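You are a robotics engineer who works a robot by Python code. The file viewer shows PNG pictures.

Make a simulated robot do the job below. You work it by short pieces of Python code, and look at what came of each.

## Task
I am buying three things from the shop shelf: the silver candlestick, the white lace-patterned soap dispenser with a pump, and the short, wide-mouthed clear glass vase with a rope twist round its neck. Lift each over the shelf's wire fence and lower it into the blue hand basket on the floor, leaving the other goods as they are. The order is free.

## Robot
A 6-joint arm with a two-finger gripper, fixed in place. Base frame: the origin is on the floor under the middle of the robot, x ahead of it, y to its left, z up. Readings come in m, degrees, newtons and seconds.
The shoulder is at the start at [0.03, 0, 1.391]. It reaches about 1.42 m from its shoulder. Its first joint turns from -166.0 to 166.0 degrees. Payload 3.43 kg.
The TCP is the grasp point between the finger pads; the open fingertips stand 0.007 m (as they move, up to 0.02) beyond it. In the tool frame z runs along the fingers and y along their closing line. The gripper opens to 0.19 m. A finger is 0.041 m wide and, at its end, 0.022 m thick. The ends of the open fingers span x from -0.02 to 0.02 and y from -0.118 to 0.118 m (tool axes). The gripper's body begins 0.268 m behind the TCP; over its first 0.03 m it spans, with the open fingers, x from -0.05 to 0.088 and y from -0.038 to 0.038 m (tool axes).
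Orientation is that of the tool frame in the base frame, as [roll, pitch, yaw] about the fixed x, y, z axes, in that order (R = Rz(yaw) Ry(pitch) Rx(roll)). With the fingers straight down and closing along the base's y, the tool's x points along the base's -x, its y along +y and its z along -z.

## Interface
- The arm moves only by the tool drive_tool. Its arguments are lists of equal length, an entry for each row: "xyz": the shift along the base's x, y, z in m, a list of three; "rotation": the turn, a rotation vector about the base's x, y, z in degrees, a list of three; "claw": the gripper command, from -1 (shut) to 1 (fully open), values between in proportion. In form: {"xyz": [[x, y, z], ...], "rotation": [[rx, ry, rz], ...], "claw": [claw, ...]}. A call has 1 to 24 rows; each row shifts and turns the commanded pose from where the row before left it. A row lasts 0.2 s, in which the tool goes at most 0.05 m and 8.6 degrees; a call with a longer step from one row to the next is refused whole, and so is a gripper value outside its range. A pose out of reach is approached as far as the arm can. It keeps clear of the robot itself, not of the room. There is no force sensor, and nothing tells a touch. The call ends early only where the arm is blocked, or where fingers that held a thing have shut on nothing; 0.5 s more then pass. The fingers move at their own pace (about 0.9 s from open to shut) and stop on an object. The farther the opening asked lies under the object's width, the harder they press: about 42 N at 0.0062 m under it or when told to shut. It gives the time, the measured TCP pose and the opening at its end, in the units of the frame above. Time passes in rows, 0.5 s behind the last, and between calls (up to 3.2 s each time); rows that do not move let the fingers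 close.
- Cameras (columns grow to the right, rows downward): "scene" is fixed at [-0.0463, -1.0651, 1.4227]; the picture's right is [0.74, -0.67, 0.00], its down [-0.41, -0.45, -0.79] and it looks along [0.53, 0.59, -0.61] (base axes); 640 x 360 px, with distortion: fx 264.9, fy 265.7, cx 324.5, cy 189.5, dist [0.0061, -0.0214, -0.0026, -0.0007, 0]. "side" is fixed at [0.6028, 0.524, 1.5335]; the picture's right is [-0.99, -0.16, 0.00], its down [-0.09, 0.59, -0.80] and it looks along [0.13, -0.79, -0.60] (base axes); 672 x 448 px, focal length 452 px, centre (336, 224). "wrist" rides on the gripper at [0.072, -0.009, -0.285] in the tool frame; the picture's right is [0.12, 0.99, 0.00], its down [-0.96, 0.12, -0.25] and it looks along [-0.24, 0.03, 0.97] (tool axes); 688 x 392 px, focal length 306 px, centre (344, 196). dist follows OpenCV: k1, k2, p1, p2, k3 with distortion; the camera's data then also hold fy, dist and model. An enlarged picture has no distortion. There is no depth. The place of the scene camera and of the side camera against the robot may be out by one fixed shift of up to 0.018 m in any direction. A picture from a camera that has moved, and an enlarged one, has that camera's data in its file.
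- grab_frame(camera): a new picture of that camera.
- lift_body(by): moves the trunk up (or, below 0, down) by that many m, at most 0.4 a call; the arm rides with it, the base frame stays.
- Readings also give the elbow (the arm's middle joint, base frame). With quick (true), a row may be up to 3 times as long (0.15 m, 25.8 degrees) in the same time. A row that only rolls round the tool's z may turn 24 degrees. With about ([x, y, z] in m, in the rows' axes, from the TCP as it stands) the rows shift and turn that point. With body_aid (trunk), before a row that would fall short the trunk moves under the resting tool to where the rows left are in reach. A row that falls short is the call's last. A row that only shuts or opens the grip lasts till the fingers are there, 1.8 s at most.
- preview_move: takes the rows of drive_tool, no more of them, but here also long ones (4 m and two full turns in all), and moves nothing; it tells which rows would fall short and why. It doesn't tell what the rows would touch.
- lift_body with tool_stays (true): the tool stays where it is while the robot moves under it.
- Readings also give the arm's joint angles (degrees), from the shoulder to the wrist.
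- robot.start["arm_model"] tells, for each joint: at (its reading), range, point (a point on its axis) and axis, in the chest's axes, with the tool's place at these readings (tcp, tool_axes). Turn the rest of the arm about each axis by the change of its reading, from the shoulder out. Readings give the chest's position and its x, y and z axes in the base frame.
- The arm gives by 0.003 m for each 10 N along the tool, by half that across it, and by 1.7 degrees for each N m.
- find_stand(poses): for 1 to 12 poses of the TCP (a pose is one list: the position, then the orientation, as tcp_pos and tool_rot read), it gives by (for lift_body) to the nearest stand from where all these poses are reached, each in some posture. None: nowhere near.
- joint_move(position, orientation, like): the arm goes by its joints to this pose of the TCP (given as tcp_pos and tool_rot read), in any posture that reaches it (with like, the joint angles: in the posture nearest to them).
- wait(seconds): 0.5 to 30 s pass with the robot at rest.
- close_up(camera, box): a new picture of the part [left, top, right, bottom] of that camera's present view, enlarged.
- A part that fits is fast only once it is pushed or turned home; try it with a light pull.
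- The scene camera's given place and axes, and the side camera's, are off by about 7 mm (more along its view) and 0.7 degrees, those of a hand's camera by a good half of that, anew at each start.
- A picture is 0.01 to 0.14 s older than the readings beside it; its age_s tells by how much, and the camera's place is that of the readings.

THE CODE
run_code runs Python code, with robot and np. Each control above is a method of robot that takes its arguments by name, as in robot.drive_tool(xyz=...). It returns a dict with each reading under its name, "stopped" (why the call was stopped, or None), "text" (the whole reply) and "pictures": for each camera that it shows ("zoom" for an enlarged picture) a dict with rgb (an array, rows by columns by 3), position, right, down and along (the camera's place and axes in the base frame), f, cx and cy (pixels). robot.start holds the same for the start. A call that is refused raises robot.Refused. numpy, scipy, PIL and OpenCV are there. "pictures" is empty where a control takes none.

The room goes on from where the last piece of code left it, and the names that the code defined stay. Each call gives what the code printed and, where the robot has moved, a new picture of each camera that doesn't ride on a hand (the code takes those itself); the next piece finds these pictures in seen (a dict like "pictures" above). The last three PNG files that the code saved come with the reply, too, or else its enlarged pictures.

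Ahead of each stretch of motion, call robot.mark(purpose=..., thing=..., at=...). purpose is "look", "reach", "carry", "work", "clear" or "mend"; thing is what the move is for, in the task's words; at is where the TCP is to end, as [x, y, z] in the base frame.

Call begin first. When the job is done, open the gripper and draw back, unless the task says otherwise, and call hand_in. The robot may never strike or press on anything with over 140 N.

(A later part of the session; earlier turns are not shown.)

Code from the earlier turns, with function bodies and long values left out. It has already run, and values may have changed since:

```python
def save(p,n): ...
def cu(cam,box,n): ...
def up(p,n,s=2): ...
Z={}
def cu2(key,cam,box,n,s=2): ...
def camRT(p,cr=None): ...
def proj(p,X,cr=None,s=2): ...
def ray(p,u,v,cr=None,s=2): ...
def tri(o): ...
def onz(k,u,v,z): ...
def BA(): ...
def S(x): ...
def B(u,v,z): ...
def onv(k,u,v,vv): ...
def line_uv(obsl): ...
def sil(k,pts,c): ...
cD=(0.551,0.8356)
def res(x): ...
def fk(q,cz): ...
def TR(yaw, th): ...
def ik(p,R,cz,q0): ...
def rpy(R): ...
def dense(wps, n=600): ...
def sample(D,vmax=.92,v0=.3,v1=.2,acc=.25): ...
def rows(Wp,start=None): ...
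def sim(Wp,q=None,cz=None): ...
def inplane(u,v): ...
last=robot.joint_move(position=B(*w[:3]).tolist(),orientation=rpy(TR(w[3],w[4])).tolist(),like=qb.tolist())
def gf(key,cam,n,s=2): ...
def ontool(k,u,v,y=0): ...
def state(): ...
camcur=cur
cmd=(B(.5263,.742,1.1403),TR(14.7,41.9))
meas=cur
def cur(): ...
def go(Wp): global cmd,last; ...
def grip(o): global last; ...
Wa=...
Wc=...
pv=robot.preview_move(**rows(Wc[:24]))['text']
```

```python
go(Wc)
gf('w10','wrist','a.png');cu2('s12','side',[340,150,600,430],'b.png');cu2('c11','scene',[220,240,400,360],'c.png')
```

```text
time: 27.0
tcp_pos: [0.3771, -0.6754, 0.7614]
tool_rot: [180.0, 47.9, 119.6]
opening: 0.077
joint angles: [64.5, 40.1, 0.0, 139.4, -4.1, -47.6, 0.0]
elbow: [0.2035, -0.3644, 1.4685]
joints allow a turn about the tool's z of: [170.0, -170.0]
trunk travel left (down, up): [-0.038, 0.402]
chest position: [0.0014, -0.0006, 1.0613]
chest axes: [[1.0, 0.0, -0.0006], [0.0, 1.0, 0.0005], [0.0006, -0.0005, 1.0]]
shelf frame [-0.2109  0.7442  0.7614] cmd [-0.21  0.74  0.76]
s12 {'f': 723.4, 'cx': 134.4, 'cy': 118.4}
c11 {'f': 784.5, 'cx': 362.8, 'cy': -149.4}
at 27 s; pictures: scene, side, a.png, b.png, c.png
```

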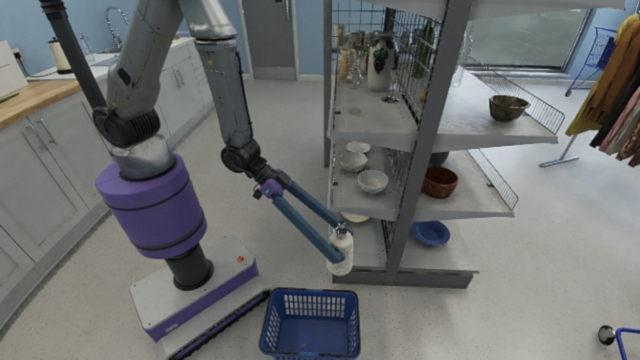

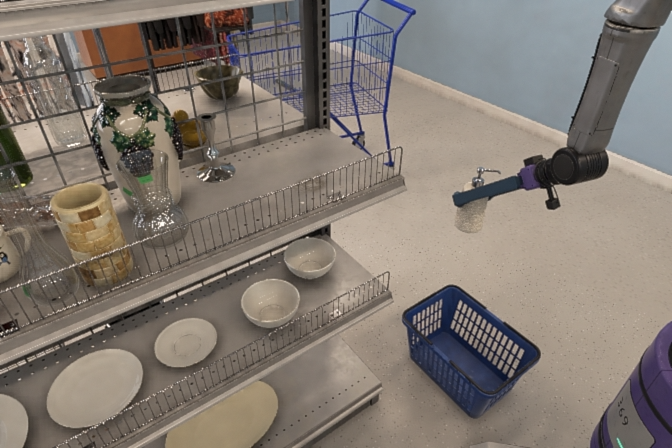

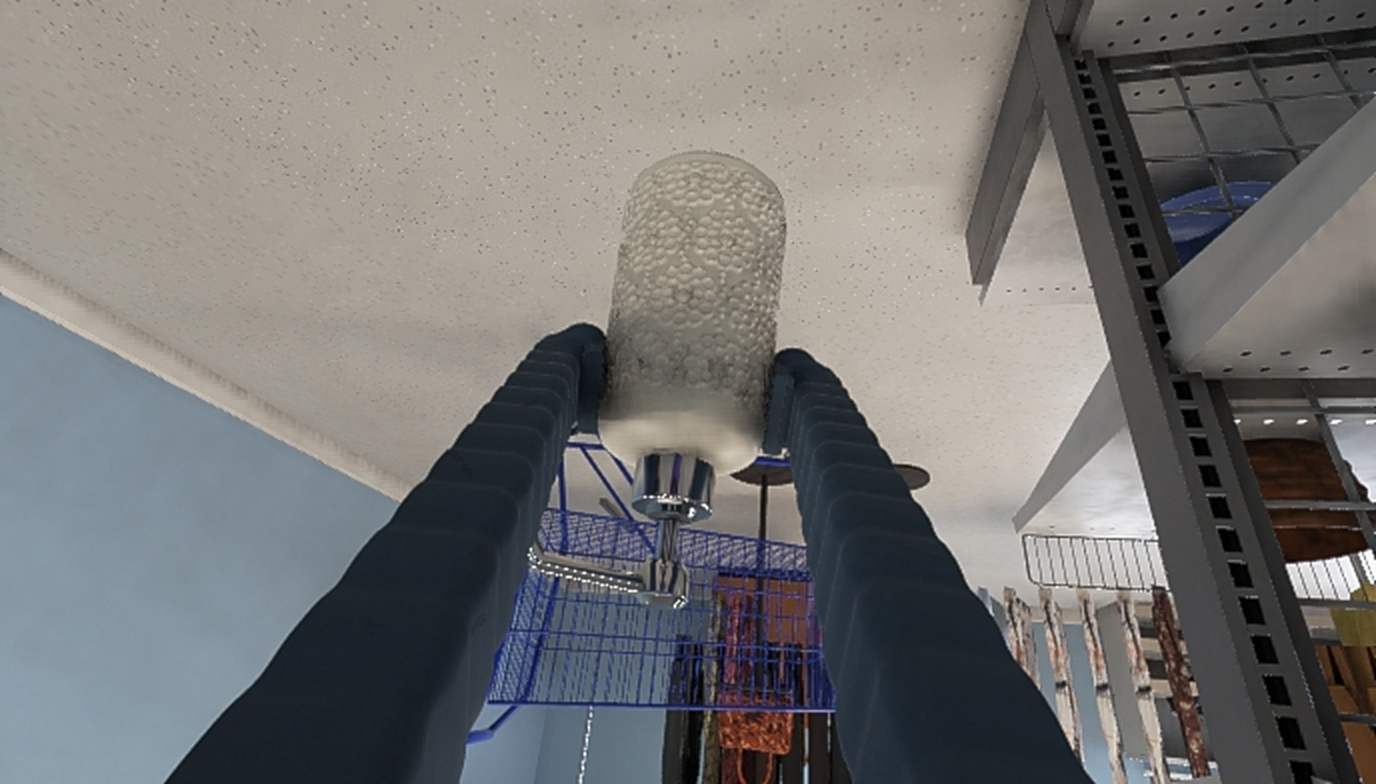

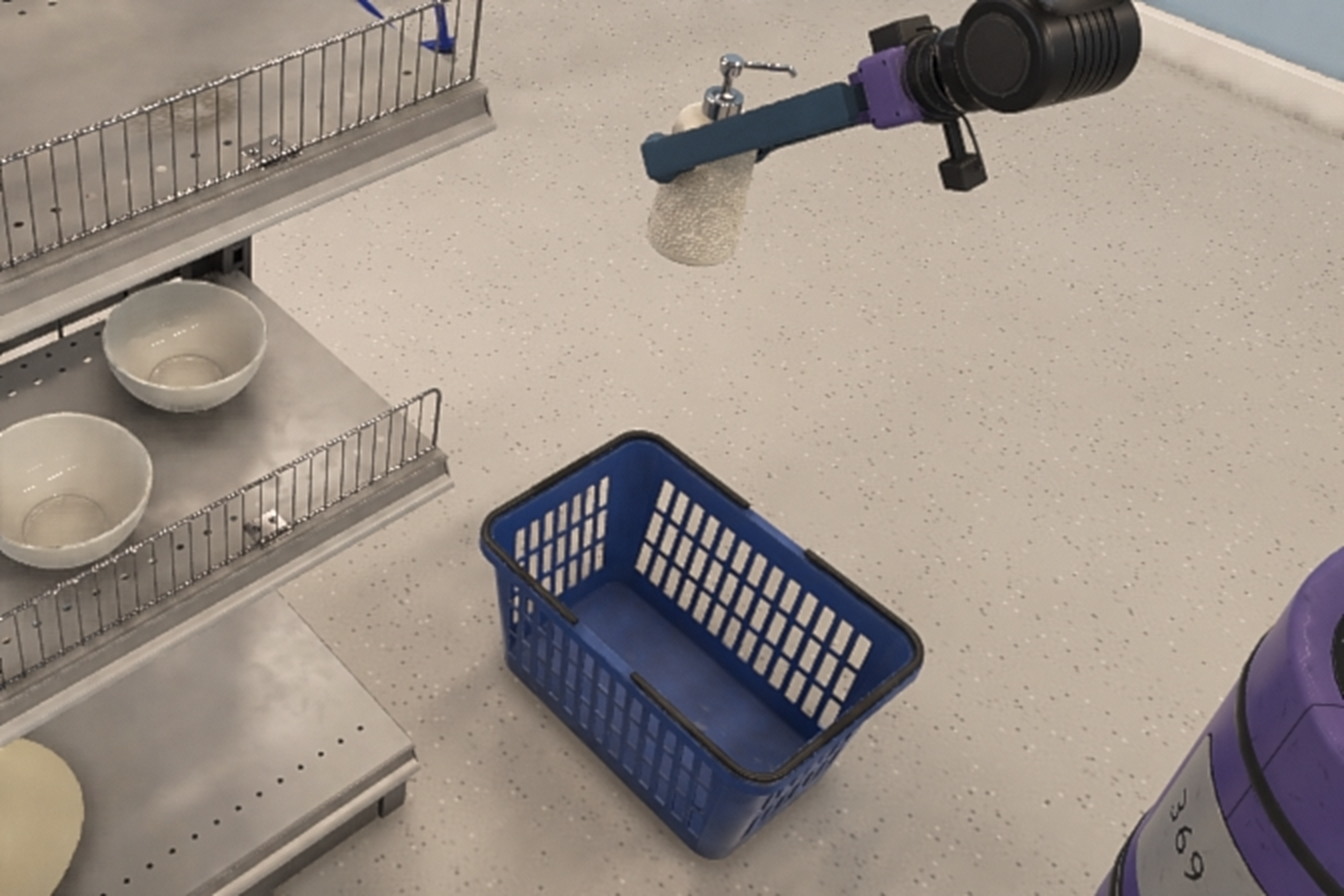

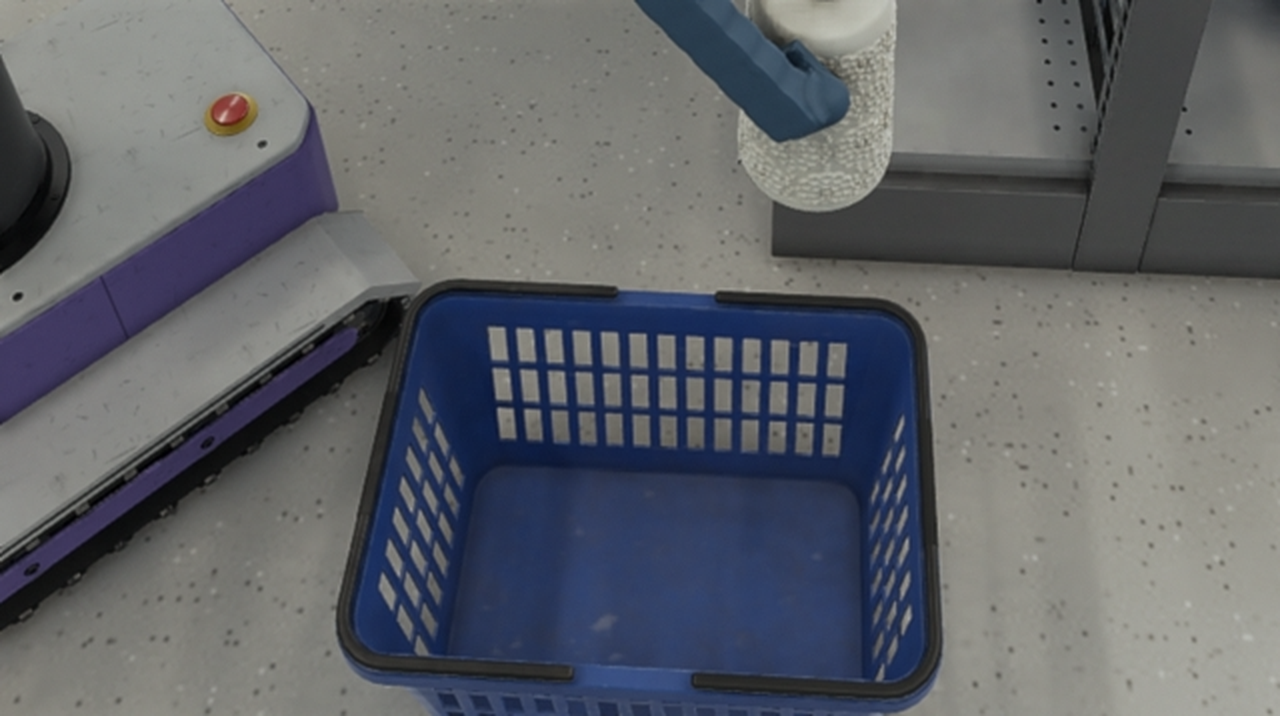

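```python
print(S(camcur()[0]),S(onz('c11',815,148,.652)),S(onz('s12',732,60,.858)))
Wc=sample(dense([[*state(),0],[-.235,.74,.55,-7,42,0],[-.243,.741,.37,0,42,0],[-.244,.742,.15,0,42,0]]),vmax=.95,v0=.35,v1=.15,acc=.15)
sim(Wc[-2:]);pv=robot.preview_move(**rows(Wc))['text'];print(len(Wc),pv)
if pv.startswith('every'): go(Wc)
print(S(camcur()[0]))
gf('w11','wrist','a.png');cu2('s13','side',[340,250,560,430],'b.png');cu2('c12','scene',[220,240,400,360],'c.png')
```

```text
[-0.2098  0.7435  0.7626] [-0.2118  0.7386  0.652 ] [-0.2105  0.7393  0.858 ]
[-0.244  0.742  0.161  0.    42.     0.   ] [ 78. 105.   0.  87. -28. -59.  -8.] 0.0 upper gap 0.987
[-0.244  0.742  0.15   0.    42.     0.   ] [ 78. 107.   0.  85. -28. -58.  -7.] 0.0 upper gap 0.997
17 every row is in reach
time: 30.8
tcp_pos: [0.3535, -0.6957, 0.1515]
tool_rot: [-179.7, 48.0, 135.6]
opening: 0.077
joint angles: [77.9, 106.2, 0.0, 85.7, -28.7, -58.3, -7.9]
elbow: [0.1385, -0.5224, 0.861]
joints allow a turn about the tool's z of: [180.0, -160.0]
trunk travel left (down, up): [-0.038, 0.402]
chest position: [0.0012, -0.0004, 1.0613]
chest axes: [[1.0, 0.0, -0.0005], [0.0, 1.0, 0.0003], [0.0005, -0.0003, 1.0]]
shelf frame [-0.242   0.7419  0.1515] cmd [-0.244  0.742  0.15 ]
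[-0.2425  0.7413  0.1522]
s13 {'f': 1125.3, 'cx': 52.3, 'cy': -64.7}
c12 {'f': 784.5, 'cx': 362.8, 'cy': -149.4}
at 31 s; pictures: scene, side, a.png, b.png, c.png
```

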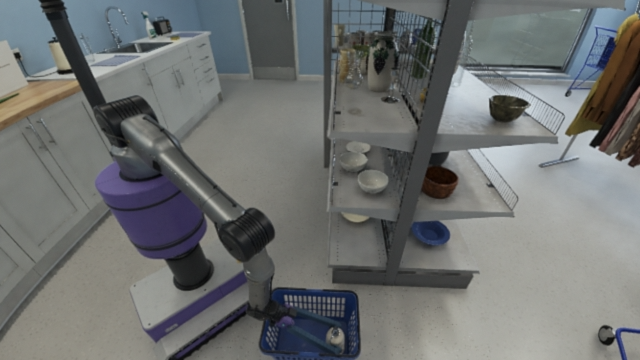

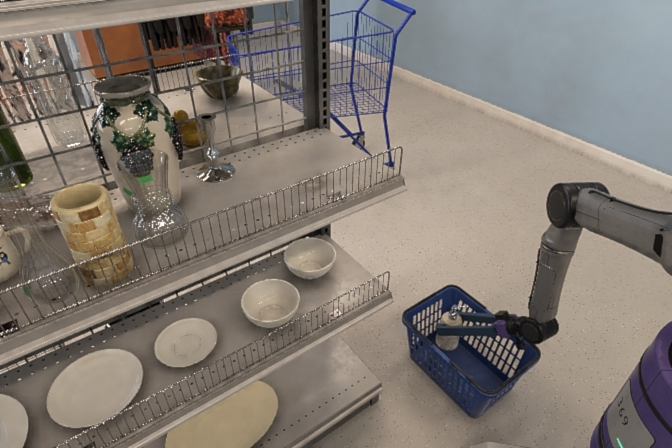

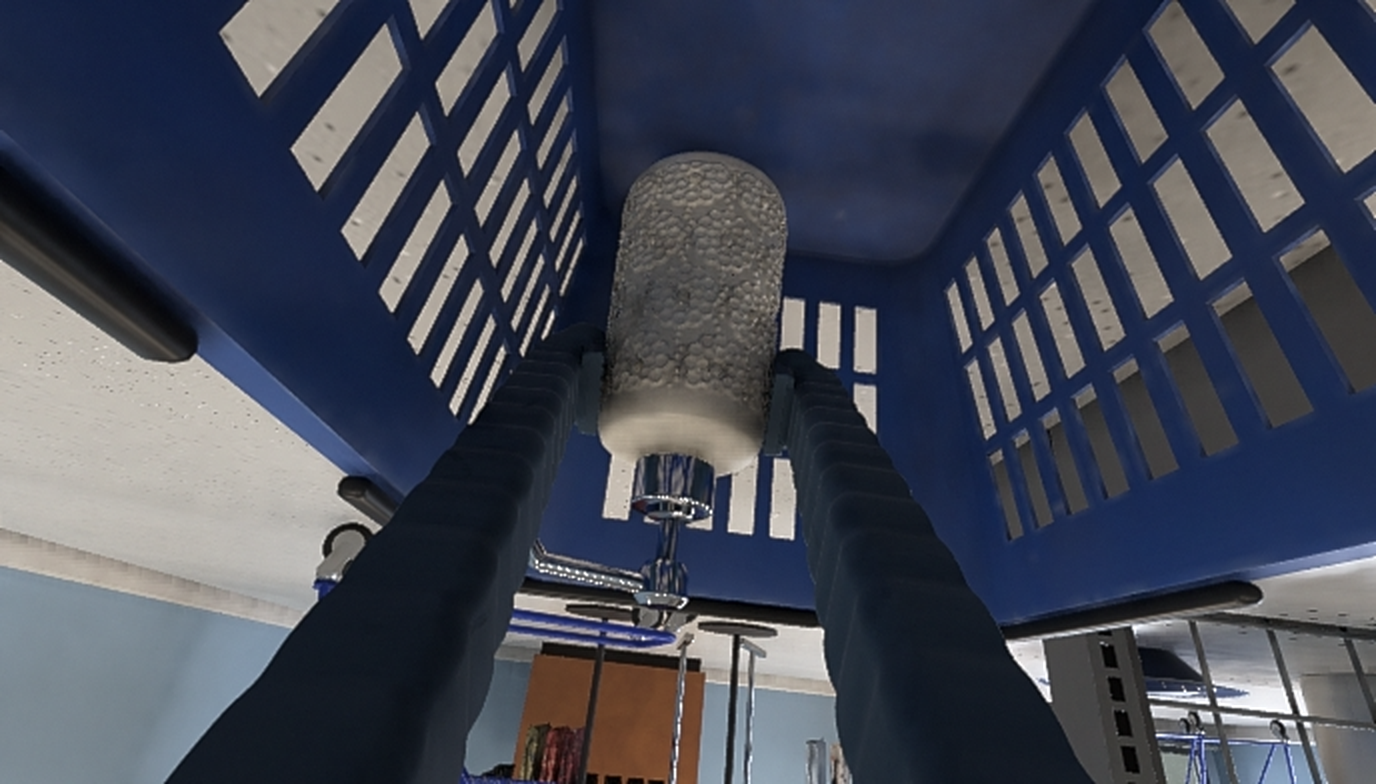

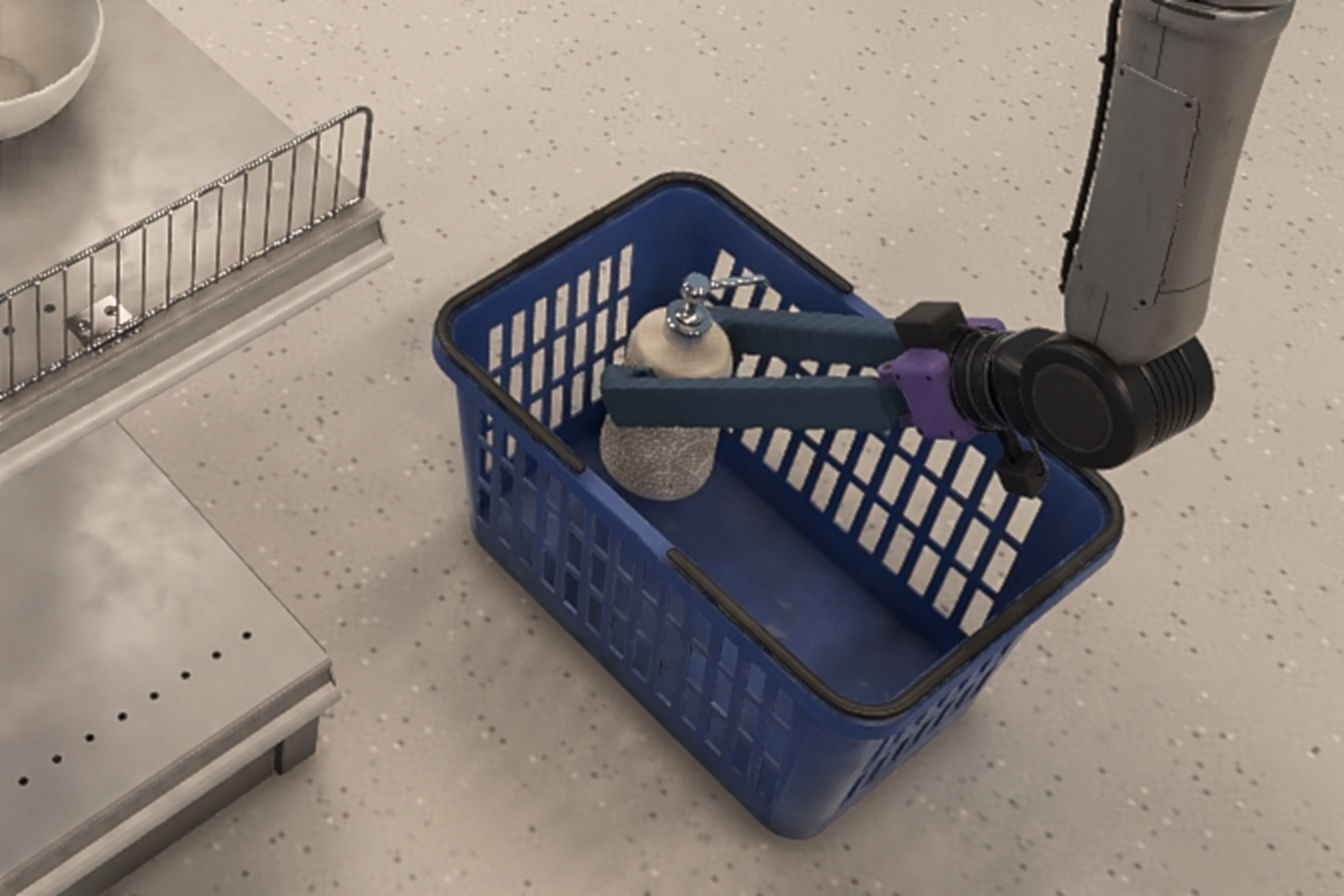

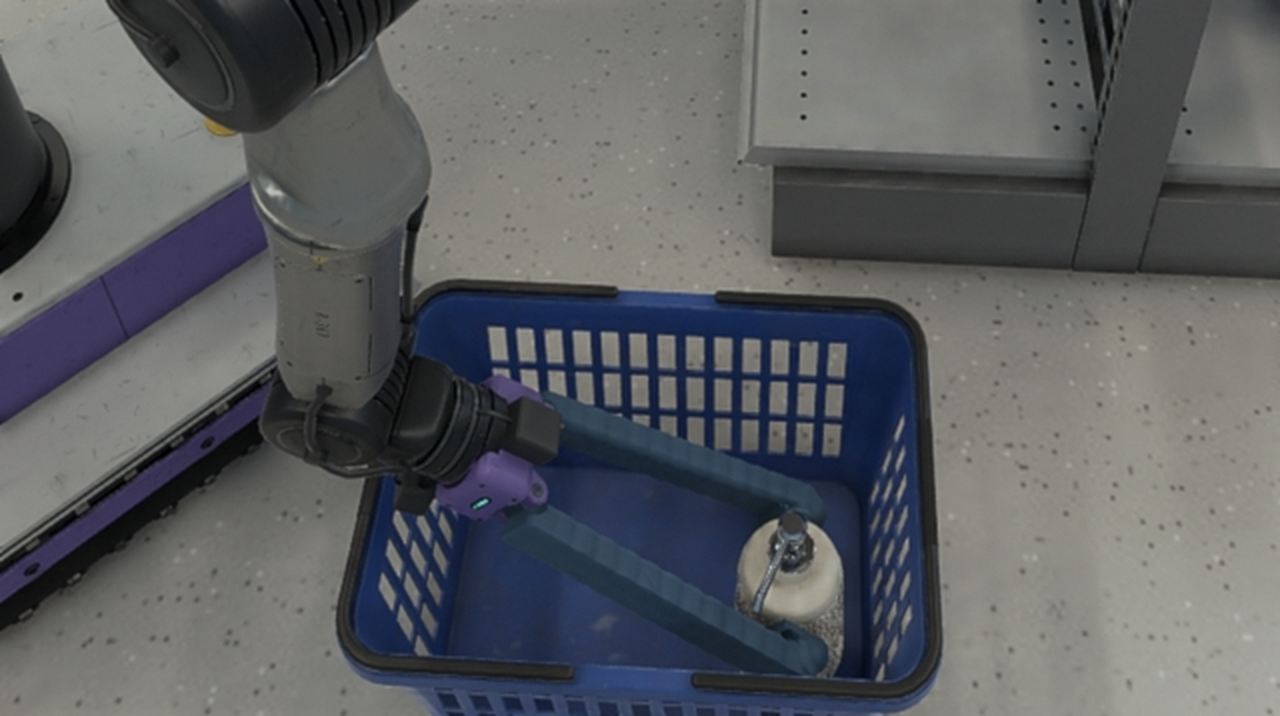

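```python
for z in(0,.005,.01,.015): print(z,[S(onz('w11',u,v,z))[:2] for u,v in[(597,150),(590,30),(1000,137),(1080,25),(830,258)]])
for o in([('w11',840,214),('c2',817,556)],[('w11',1260,594),('c2',716,296),('s2',582,468)],[('w11',342,487),('c2',692,681),('s2',849,290)],[('w11',190,350),('c2',573,673),('s2',942,362)],[('s13',695,281),('c12',793,524)]):
    p=tri(o);print(S(p),[np.round(proj(Z[k],p)-[u,v],1) for k,u,v in o])
print('finger outer',[ontool('w11',u,v,y) for u,v,y in[(540,340,-.06),(540,340,-.063)]])
```

```text
0 [array([-0.3126,  0.7423]), array([-0.3128,  0.67  ]), array([-0.0945,  0.6964]), array([-0.0917,  0.6352]), array([-0.1536,  0.8083])]
0.005 [array([-0.3116,  0.7377]), array([-0.3118,  0.6667]), array([-0.0973,  0.6927]), array([-0.0945,  0.6325]), array([-0.1553,  0.8026])]
0.01 [array([-0.3106,  0.7332]), array([-0.3108,  0.6634]), array([-0.1   ,  0.6889]), array([-0.0974,  0.6298]), array([-0.1571,  0.797 ])]
0.015 [array([-0.3096,  0.7287]), array([-0.3097,  0.6601]), array([-0.1028,  0.6852]), array([-0.1002,  0.6272]), array([-0.1588,  0.7913])]
[-0.1612  0.759   0.0081] [array([1.3, 0.8]), array([-0.1,  1.2])]
[-0.0574  0.6688  0.2361] [array([ 3.3, -0.8]), array([1. , 0.1]), array([ 0.8, -0.4])]
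[-0.3457  0.6683  0.2359] [array([ 8.7, -1.9]), array([0.7, 0.2]), array([ 3.2, -1.1])]
[-0.3435  0.5852  0.2355] [array([ -8.9, -10.1]), array([-0.7, -1.8]), array([-2.3, -2.3])]
[-0.2432  0.7357  0.2489] [array([1.2, 0.7]), array([ 1.3, -0.6])]
finger outer [array([ 0.026, -0.06 , -0.057]), array([ 0.023, -0.063, -0.043])]
at 31 s; pictures: none, as the robot has not moved
```

```python
Wc=np.array([[-.2445,.743,z,0,42,0] for z in(.140,.130,.122,.117,.1145,.1135)])
go(Wc)
robot.mark(purpose='clear',thing='white lace-patterned soap dispenser',at=B(-.24,.65,.27).round(3).tolist())
grip(.094)
gf('w12','wrist','a.png');cu2('s13','side',[340,250,560,430],'b.png');cu2('c12','scene',[220,240,400,360],'c.png')
```

```text
time: 32.8
tcp_pos: [0.3528, -0.6991, 0.1143]
tool_rot: [-179.5, 48.1, 135.9]
opening: 0.077
joint angles: [77.8, 110.1, 0.0, 79.4, -29.3, -56.3, -6.6]
elbow: [0.1392, -0.5111, 0.8219]
joints allow a turn about the tool's z of: [170.0, -160.0]
trunk travel left (down, up): [-0.038, 0.402]
chest position: [0.0012, -0.0004, 1.0613]
chest axes: [[1.0, 0.0, -0.0005], [0.0, 1.0, 0.0003], [0.0005, -0.0003, 1.0]]
shelf frame [-0.2449  0.7438  0.1143] cmd [-0.2445  0.743   0.1135]
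opening 0.0939 None [-0.2436  0.7454  0.1143]
s13 {'f': 1125.3, 'cx': 52.3, 'cy': -64.7}
c12 {'f': 784.5, 'cx': 362.8, 'cy': -149.4}
at 33 s; pictures: scene, side, a.png, b.png, c.png
```

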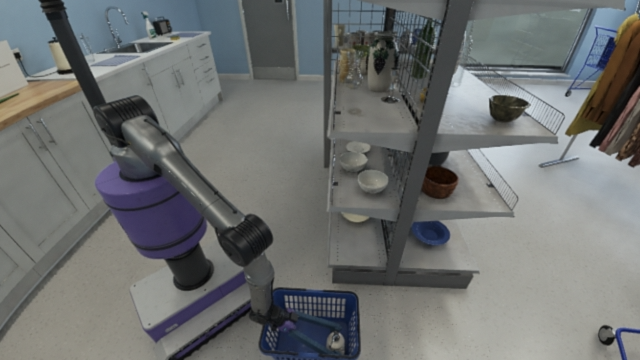

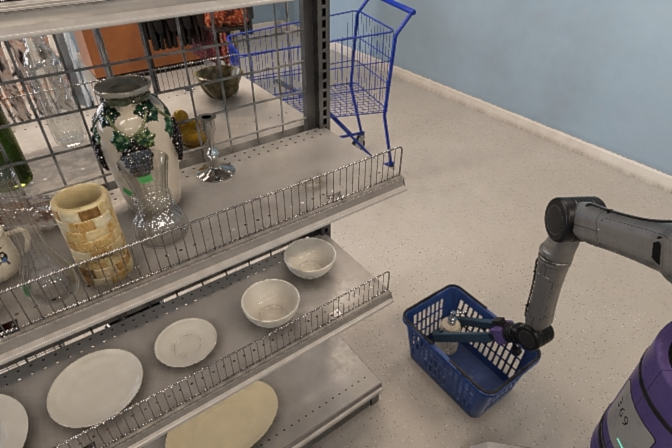

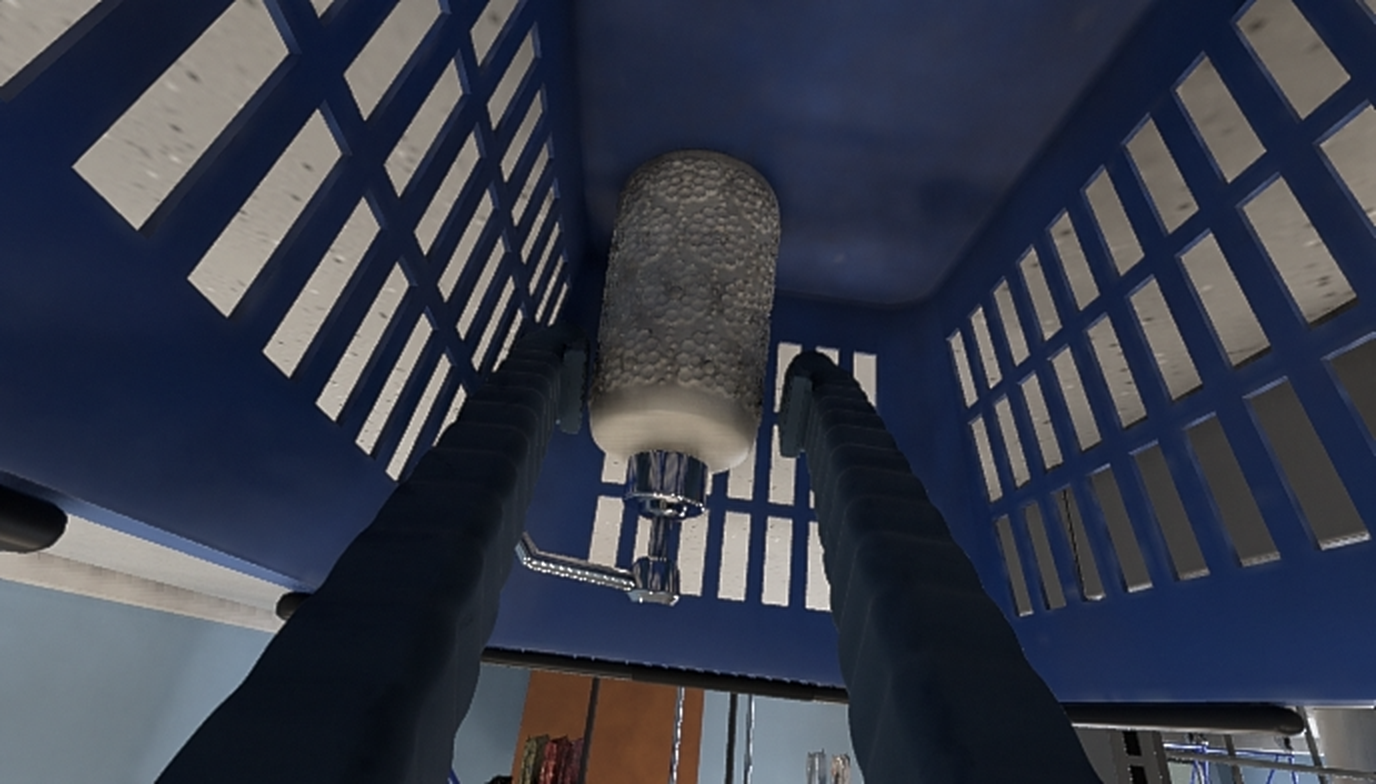

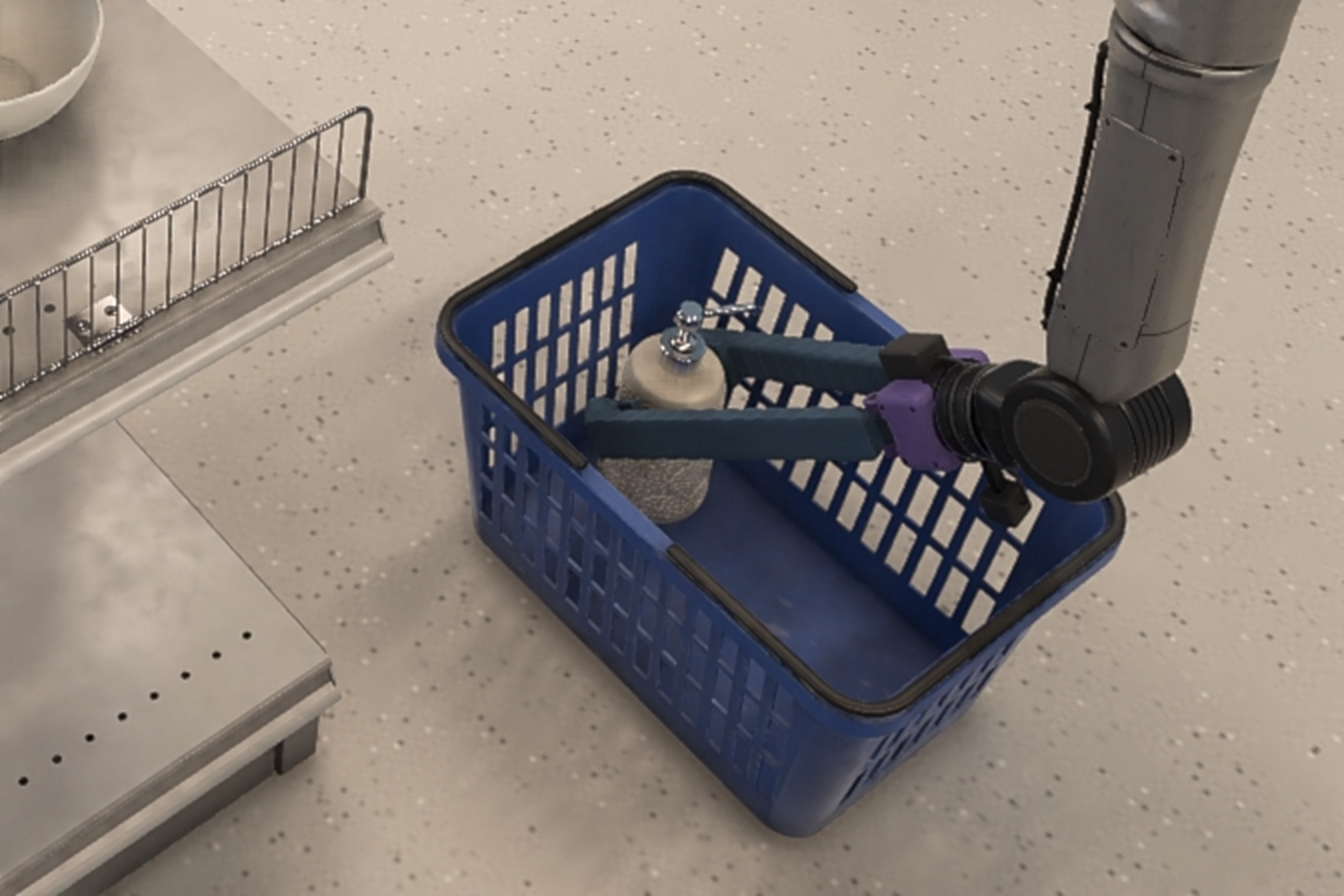

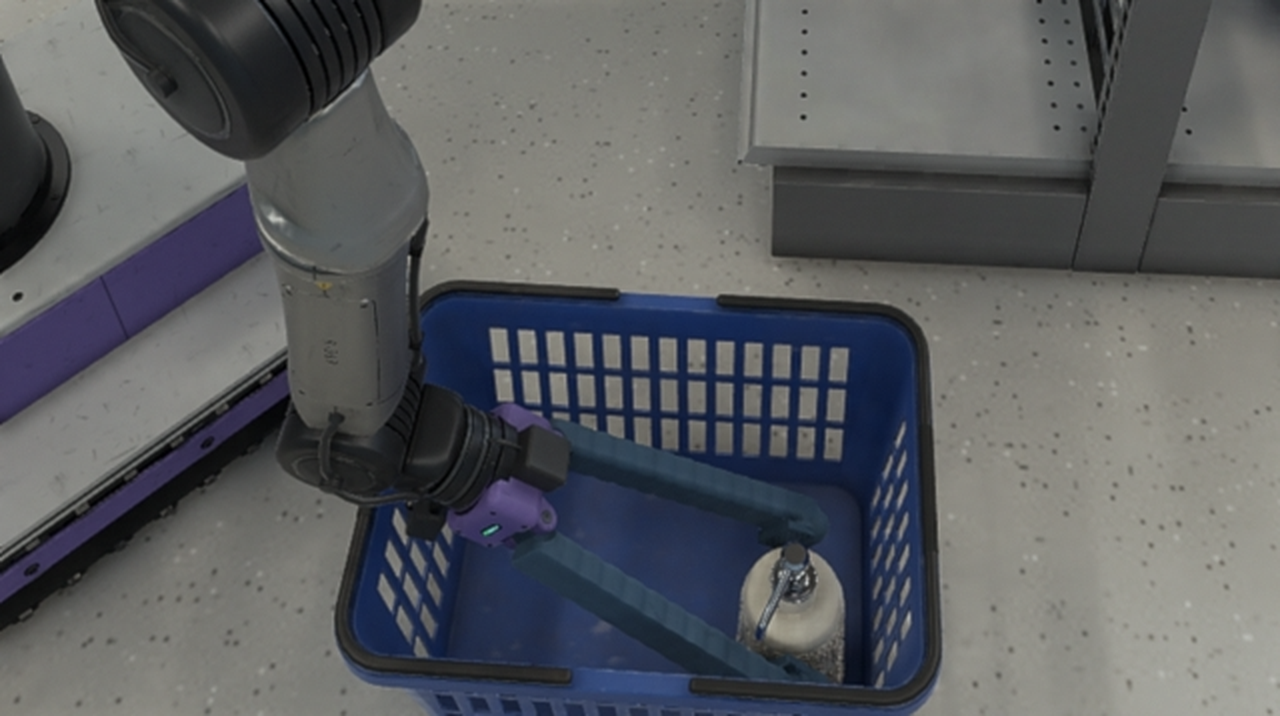

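```python
W1=sample(dense([[*state(),.094],[-.2445,.705,.146,0,42,.094],[-.244,.668,.185,0,42,.094],[-.238,.655,.27,-2,42,.09],[-.215,.70,.5,-12,40,.075],[-.18,.76,.8,-22,37,.06]]),vmax=.97,v0=.2,v1=.5,acc=.15)
q=sim(W1);pv=robot.preview_move(**rows(W1))['text'];print(len(W1),pv)
if pv.startswith('every') and go(W1):
    cu2('s14','side',[150,80,420,260],'a.png');cu2('c13','scene',[300,45,470,145],'b.png');cu2('c14','scene',[220,240,400,360],'c.png')
    W2=sample(dense([[*state(),.06],[-.11,.76,.97,-23,36,.06],[.02,.72,1.10,-21,35,.06],[.2,.69,1.15,-13,34,.06],[.40,.72,1.15,-2,34,.06],[.488,.85,1.125,3,34,.06]]),vmax=.97,v0=.5,v1=.2,acc=.2)
    sim(W2);print(len(W2),robot.preview_move(**rows(W2))['text'])
```

```text
[-0.244  0.732  0.122 -0.    42.     0.094] [ 78. 110.   0.  82. -29. -58.  -7.] 0.0 upper gap 1.025
[-0.244  0.716  0.136 -0.    42.     0.094] [ 80. 108.   0.  85. -29. -60.  -9.] 0.0 upper gap 1.016
[-0.244  0.695  0.155  0.    42.     0.094] [ 81. 107.   0.  90. -30. -62. -11.] 0.0 upper gap 1.005
[-0.244  0.67   0.181  0.    42.     0.094] [ 83. 105.   0.  96. -30. -65. -14.] 0.0 upper gap 0.989
[-0.242  0.659  0.223 -0.606 42.     0.093] [ 83. 101.   0. 103. -29. -68. -15.] 0.0 upper gap 0.954
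[-0.238  0.655  0.27  -2.014 42.     0.09 ] [ 82.  97.   0. 110. -27. -71. -16.] 0.0 upper gap 0.910
[-0.234  0.659  0.318 -3.72  41.847  0.087] [ 81.  92.   0. 116. -24. -73. -15.] 0.0 upper gap 0.863
[-0.229  0.667  0.366 -5.827 41.466  0.084] [ 78.  88.   0. 121. -21. -75. -13.] 0.0 upper gap 0.815
[-0.224  0.679  0.413 -8.087 40.96   0.081] [ 75.  84.   0. 126. -17. -77. -11.] 0.0 upper gap 0.767
[ -0.219   0.691   0.459 -10.29   40.424   0.078] [ 72.  79.   0. 129. -13. -77.  -8.] 0.0 upper gap 0.719
[ -0.214   0.701   0.506 -12.23   39.944   0.075] [ 69.  74.   0. 133. -10. -77.  -6.] 0.0 upper gap 0.672
[ -0.209   0.711   0.553 -13.986  39.499   0.072] [ 67.  69.   0. 136.  -6. -75.  -4.] 0.0 upper gap 0.625
[ -0.204   0.72    0.6   -15.681  39.045   0.069] [ 65.  63.   0. 138.  -3. -73.  -2.] 0.0 upper gap 0.579
[ -0.198   0.729   0.648 -17.306  38.58    0.067] [ 62.  58.   0. 140.   0. -69.   0.] 0.0 upper gap 0.533
[ -0.193   0.739   0.695 -18.852  38.105   0.065] [ 60.  52.   0. 141.   3. -65.   1.] 0.0 upper gap 0.487
[ -0.188   0.747   0.737 -20.174  37.667   0.063] [ 58.  47.   0. 142.   7. -60.   1.] 0.0 upper gap 0.446
[ -0.183   0.754   0.772 -21.214  37.298   0.061] [ 56.  42.   0. 141.  10. -56.   1.] 0.0 upper gap 0.413
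[ -0.18   0.76   0.8  -22.    37.     0.06] [ 55.  39.   0. 141.  12. -53.  -0.] 0.0 upper gap 0.387
18 every row is in reach
time: 38.1
tcp_pos: [0.4124, -0.668, 0.7983]
tool_rot: [179.8, 53.1, 113.5]
opening: 0.0612
joint angles: [55.5, 38.7, 0.0, 140.8, 10.8, -52.6, 0.0]
elbow: [0.254, -0.3231, 1.4801]
joints allow a turn about the tool's z of: [170.0, -170.0]
trunk travel left (down, up): [-0.038, 0.402]
chest position: [0.0013, -0.0004, 1.0613]
chest axes: [[1.0, 0.0, -0.0005], [0.0, 1.0, 0.0002], [0.0005, -0.0002, 1.0]]
shelf frame [-0.1807  0.764   0.7983] cmd [-0.18  0.76  0.8 ]
s14 {'f': 1125.3, 'cx': 462.9, 'cy': 358.4}
c13 {'f': 951.8, 'cx': 101.8, 'cy': 517.0}
c14 {'f': 784.5, 'cx': 362.8, 'cy': -149.4}
[ -0.173   0.76    0.828 -22.325  36.85    0.06 ] [ 54.  35.   0. 141.  14. -50.  -1.] 0.0 upper gap 0.364
[ -0.161   0.76    0.865 -22.645  36.647   0.06 ] [ 52.  31.   0. 141.  18. -45.  -3.] 0.0 upper gap 0.335
[ -0.144   0.76    0.907 -22.883  36.399   0.06 ] [ 50.  25.   0. 141.  23. -40.  -7.] 0.0 upper gap 0.301
[ -0.122   0.76    0.949 -22.988  36.138   0.06 ] [ 47.  20.   0. 140.  30. -36. -13.] 0.0 upper gap 0.267
[ -0.098   0.759   0.989 -22.957  35.873   0.06 ] [ 43.  16.   0. 138.  40. -32. -20.] 0.0 upper gap 0.235
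[ -0.069   0.751   1.026 -22.658  35.629   0.06 ] [ 40.  12.   0. 137.  51. -30. -30.] 0.0 upper gap 0.207
[ -0.038   0.739   1.059 -22.154  35.394   0.06 ] [ 35.   8.   0. 136.  63. -29. -40.] 0.0 upper gap 0.184
[ -0.003   0.726   1.087 -21.472  35.151   0.06 ] [ 31.   5.   0. 135.  74. -30. -49.] 0.0 upper gap 0.164
[  0.038   0.716   1.108 -20.529  34.874   0.06 ] [ 25.   3.   0. 134.  83. -32. -55.] 0.0 upper gap 0.155
[  0.081   0.706   1.126 -18.899  34.555   0.06 ] [ 20.   2.   0. 133.  89. -35. -60.] 0.0 upper gap 0.159
[  0.125   0.697   1.139 -16.811  34.257   0.06 ] [ 15.   1.   0. 132.  93. -37. -63.] 0.0 upper gap 0.163
[  0.17    0.691   1.148 -14.487  34.047   0.06 ] [ 10.   1.   0. 130.  96. -39. -64.] 0.0 upper gap 0.162
[  0.217   0.69    1.15  -12.136  34.      0.06 ] [  6.   3.   0. 128.  97. -41. -65.] 0.0 upper gap 0.163
[ 0.264  0.693  1.15  -9.654 34.     0.06 ] [  3.   5.   0. 126.  98. -41. -65.] 0.0 upper gap 0.163
[ 0.311  0.699  1.15  -7.067 34.     0.06 ] [  0.   7.   0. 123.  99. -41. -66.] 0.0 upper gap 0.161
[ 0.357  0.708  1.15  -4.443 34.     0.06 ] [ -2.   9.   0. 120.  99. -41. -68.] 0.0 upper gap 0.158
[ 0.402  0.721  1.15  -1.878 34.     0.06 ] [ -3.  12.   0. 116. 100. -40. -70.] 0.0 upper gap 0.152
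[ 0.438  0.75   1.146  0.139 34.     0.06 ] [ -2.  16.   0. 111. 100. -38. -72.] 0.0 upper gap 0.134
[ 0.461  0.785  1.138  1.435 34.     0.06 ] [ -1.  19.   0. 107. 100. -36. -74.] 0.0 upper gap 0.105
[ 0.475  0.815  1.132  2.238 34.     0.06 ] [  1.  22.   0. 104. 100. -34. -76.] 0.0 upper gap 0.086
[ 0.483  0.837  1.128  2.731 34.     0.06 ] [  2.  24.   0. 101. 101. -33. -77.] 0.0 upper gap 0.077
[ 0.488  0.85   1.125  3.    34.     0.06 ] [  2.  25.   0.  99. 101. -33. -78.] 0.0 upper gap 0.072
22 every row is in reach
at 38 s; pictures: scene, side, a.png, b.png, c.png
```

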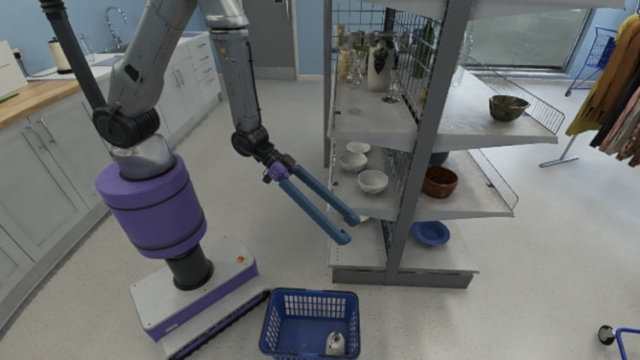

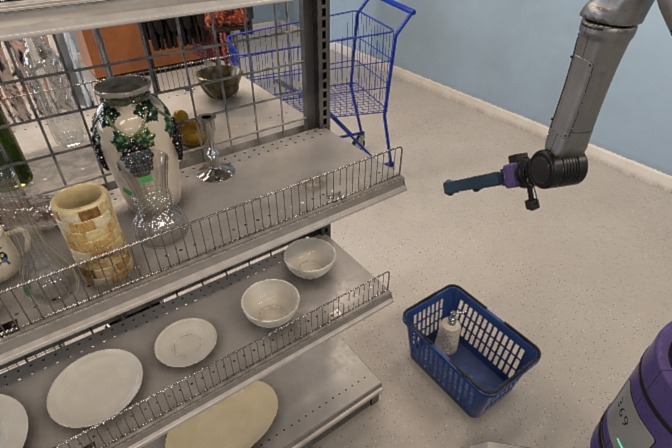

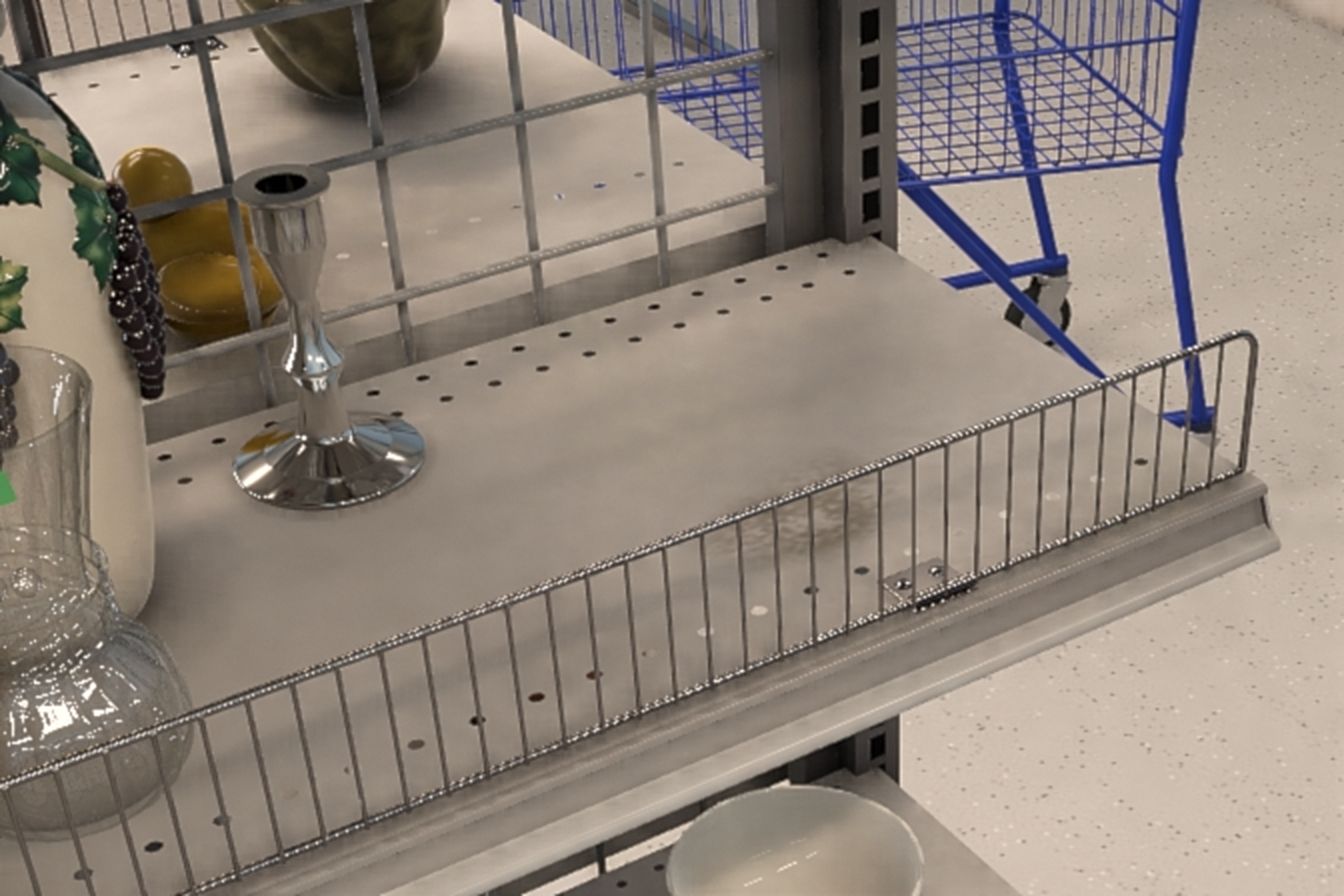

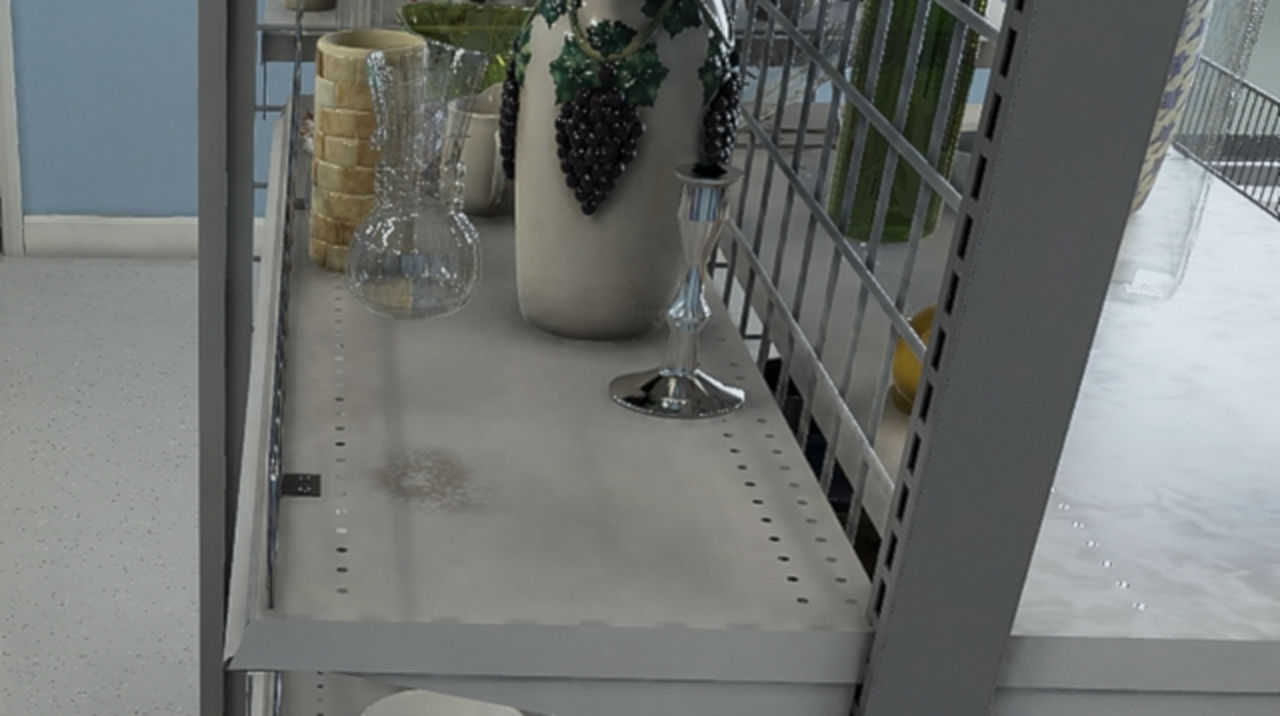

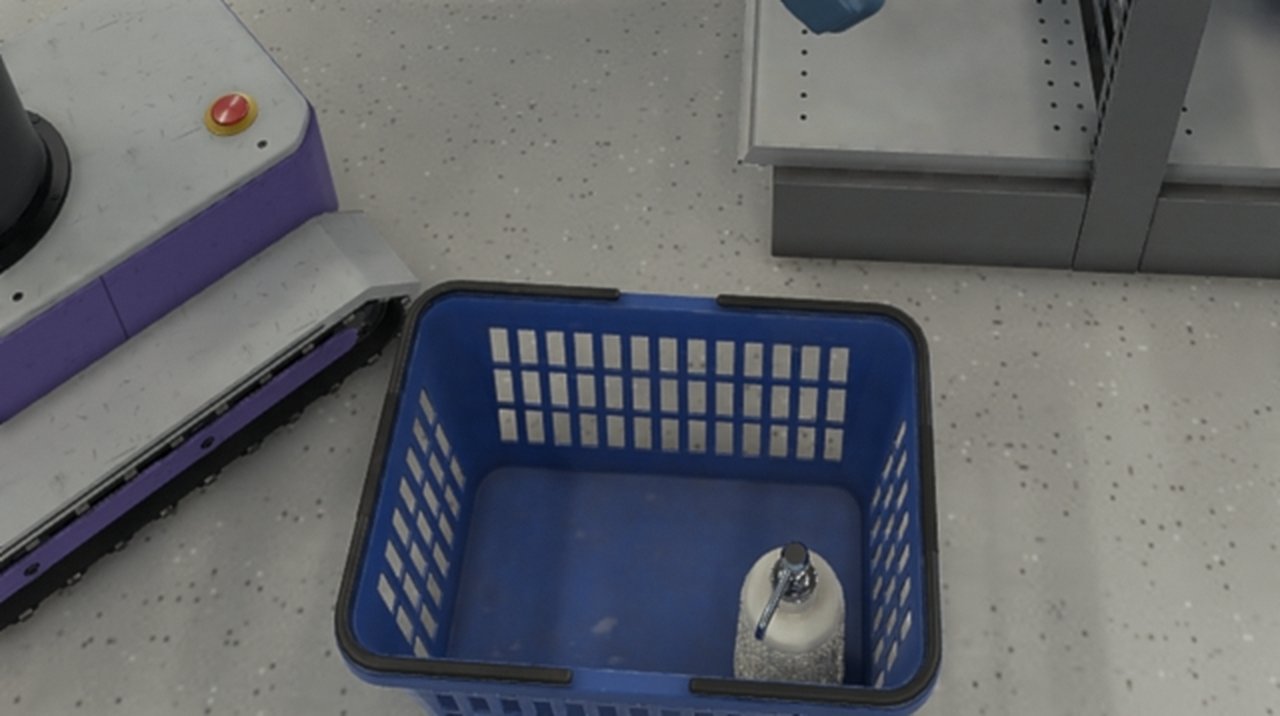

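```python
p=S(tri([('s14',281,184),('c13',709,173)]));print(p);cC=(p[0],p[1])
robot.mark(purpose='reach',thing='silver candlestick',at=B(*cC,1.088).round(3).tolist())
go(W2);print(S(camcur()[0]))
cu2('w13','wrist',[260,100,430,240],'a.png');cu2('c15','scene',[260,0,430,130],'b.png');cu2('s15','side',[150,0,480,220],'c.png')
```

```text
[0.4964 0.9659 1.1178]
time: 43.0
tcp_pos: [0.9491, -0.2567, 1.1244]
tool_rot: [-179.8, 55.8, 138.3]
opening: 0.0612
joint angles: [2.3, 24.9, 0.0, 99.0, 102.0, -32.7, -79.3]
elbow: [0.3101, -0.0104, 1.5618]
joints allow a turn about the tool's z of: [250.0, -90.0]
trunk travel left (down, up): [-0.038, 0.402]
chest position: [0.0015, -0.0002, 1.0613]
chest axes: [[1.0, 0.0, -0.0008], [0.0, 1.0, 0.0001], [0.0008, -0.0001, 1.0]]
shelf frame [0.4896 0.8526 1.1244] cmd [0.488 0.85  1.125]
[0.4911 0.8504 1.1258]
w13 {'f': 858.1, 'cx': 341.2, 'cy': 268.8}
c15 {'f': 731.8, 'cx': 262.6, 'cy': 521.6}
s15 {'f': 920.7, 'cx': 378.8, 'cy': 456.1}
at 43 s; pictures: scene, side, a.png, b.png, c.png
```

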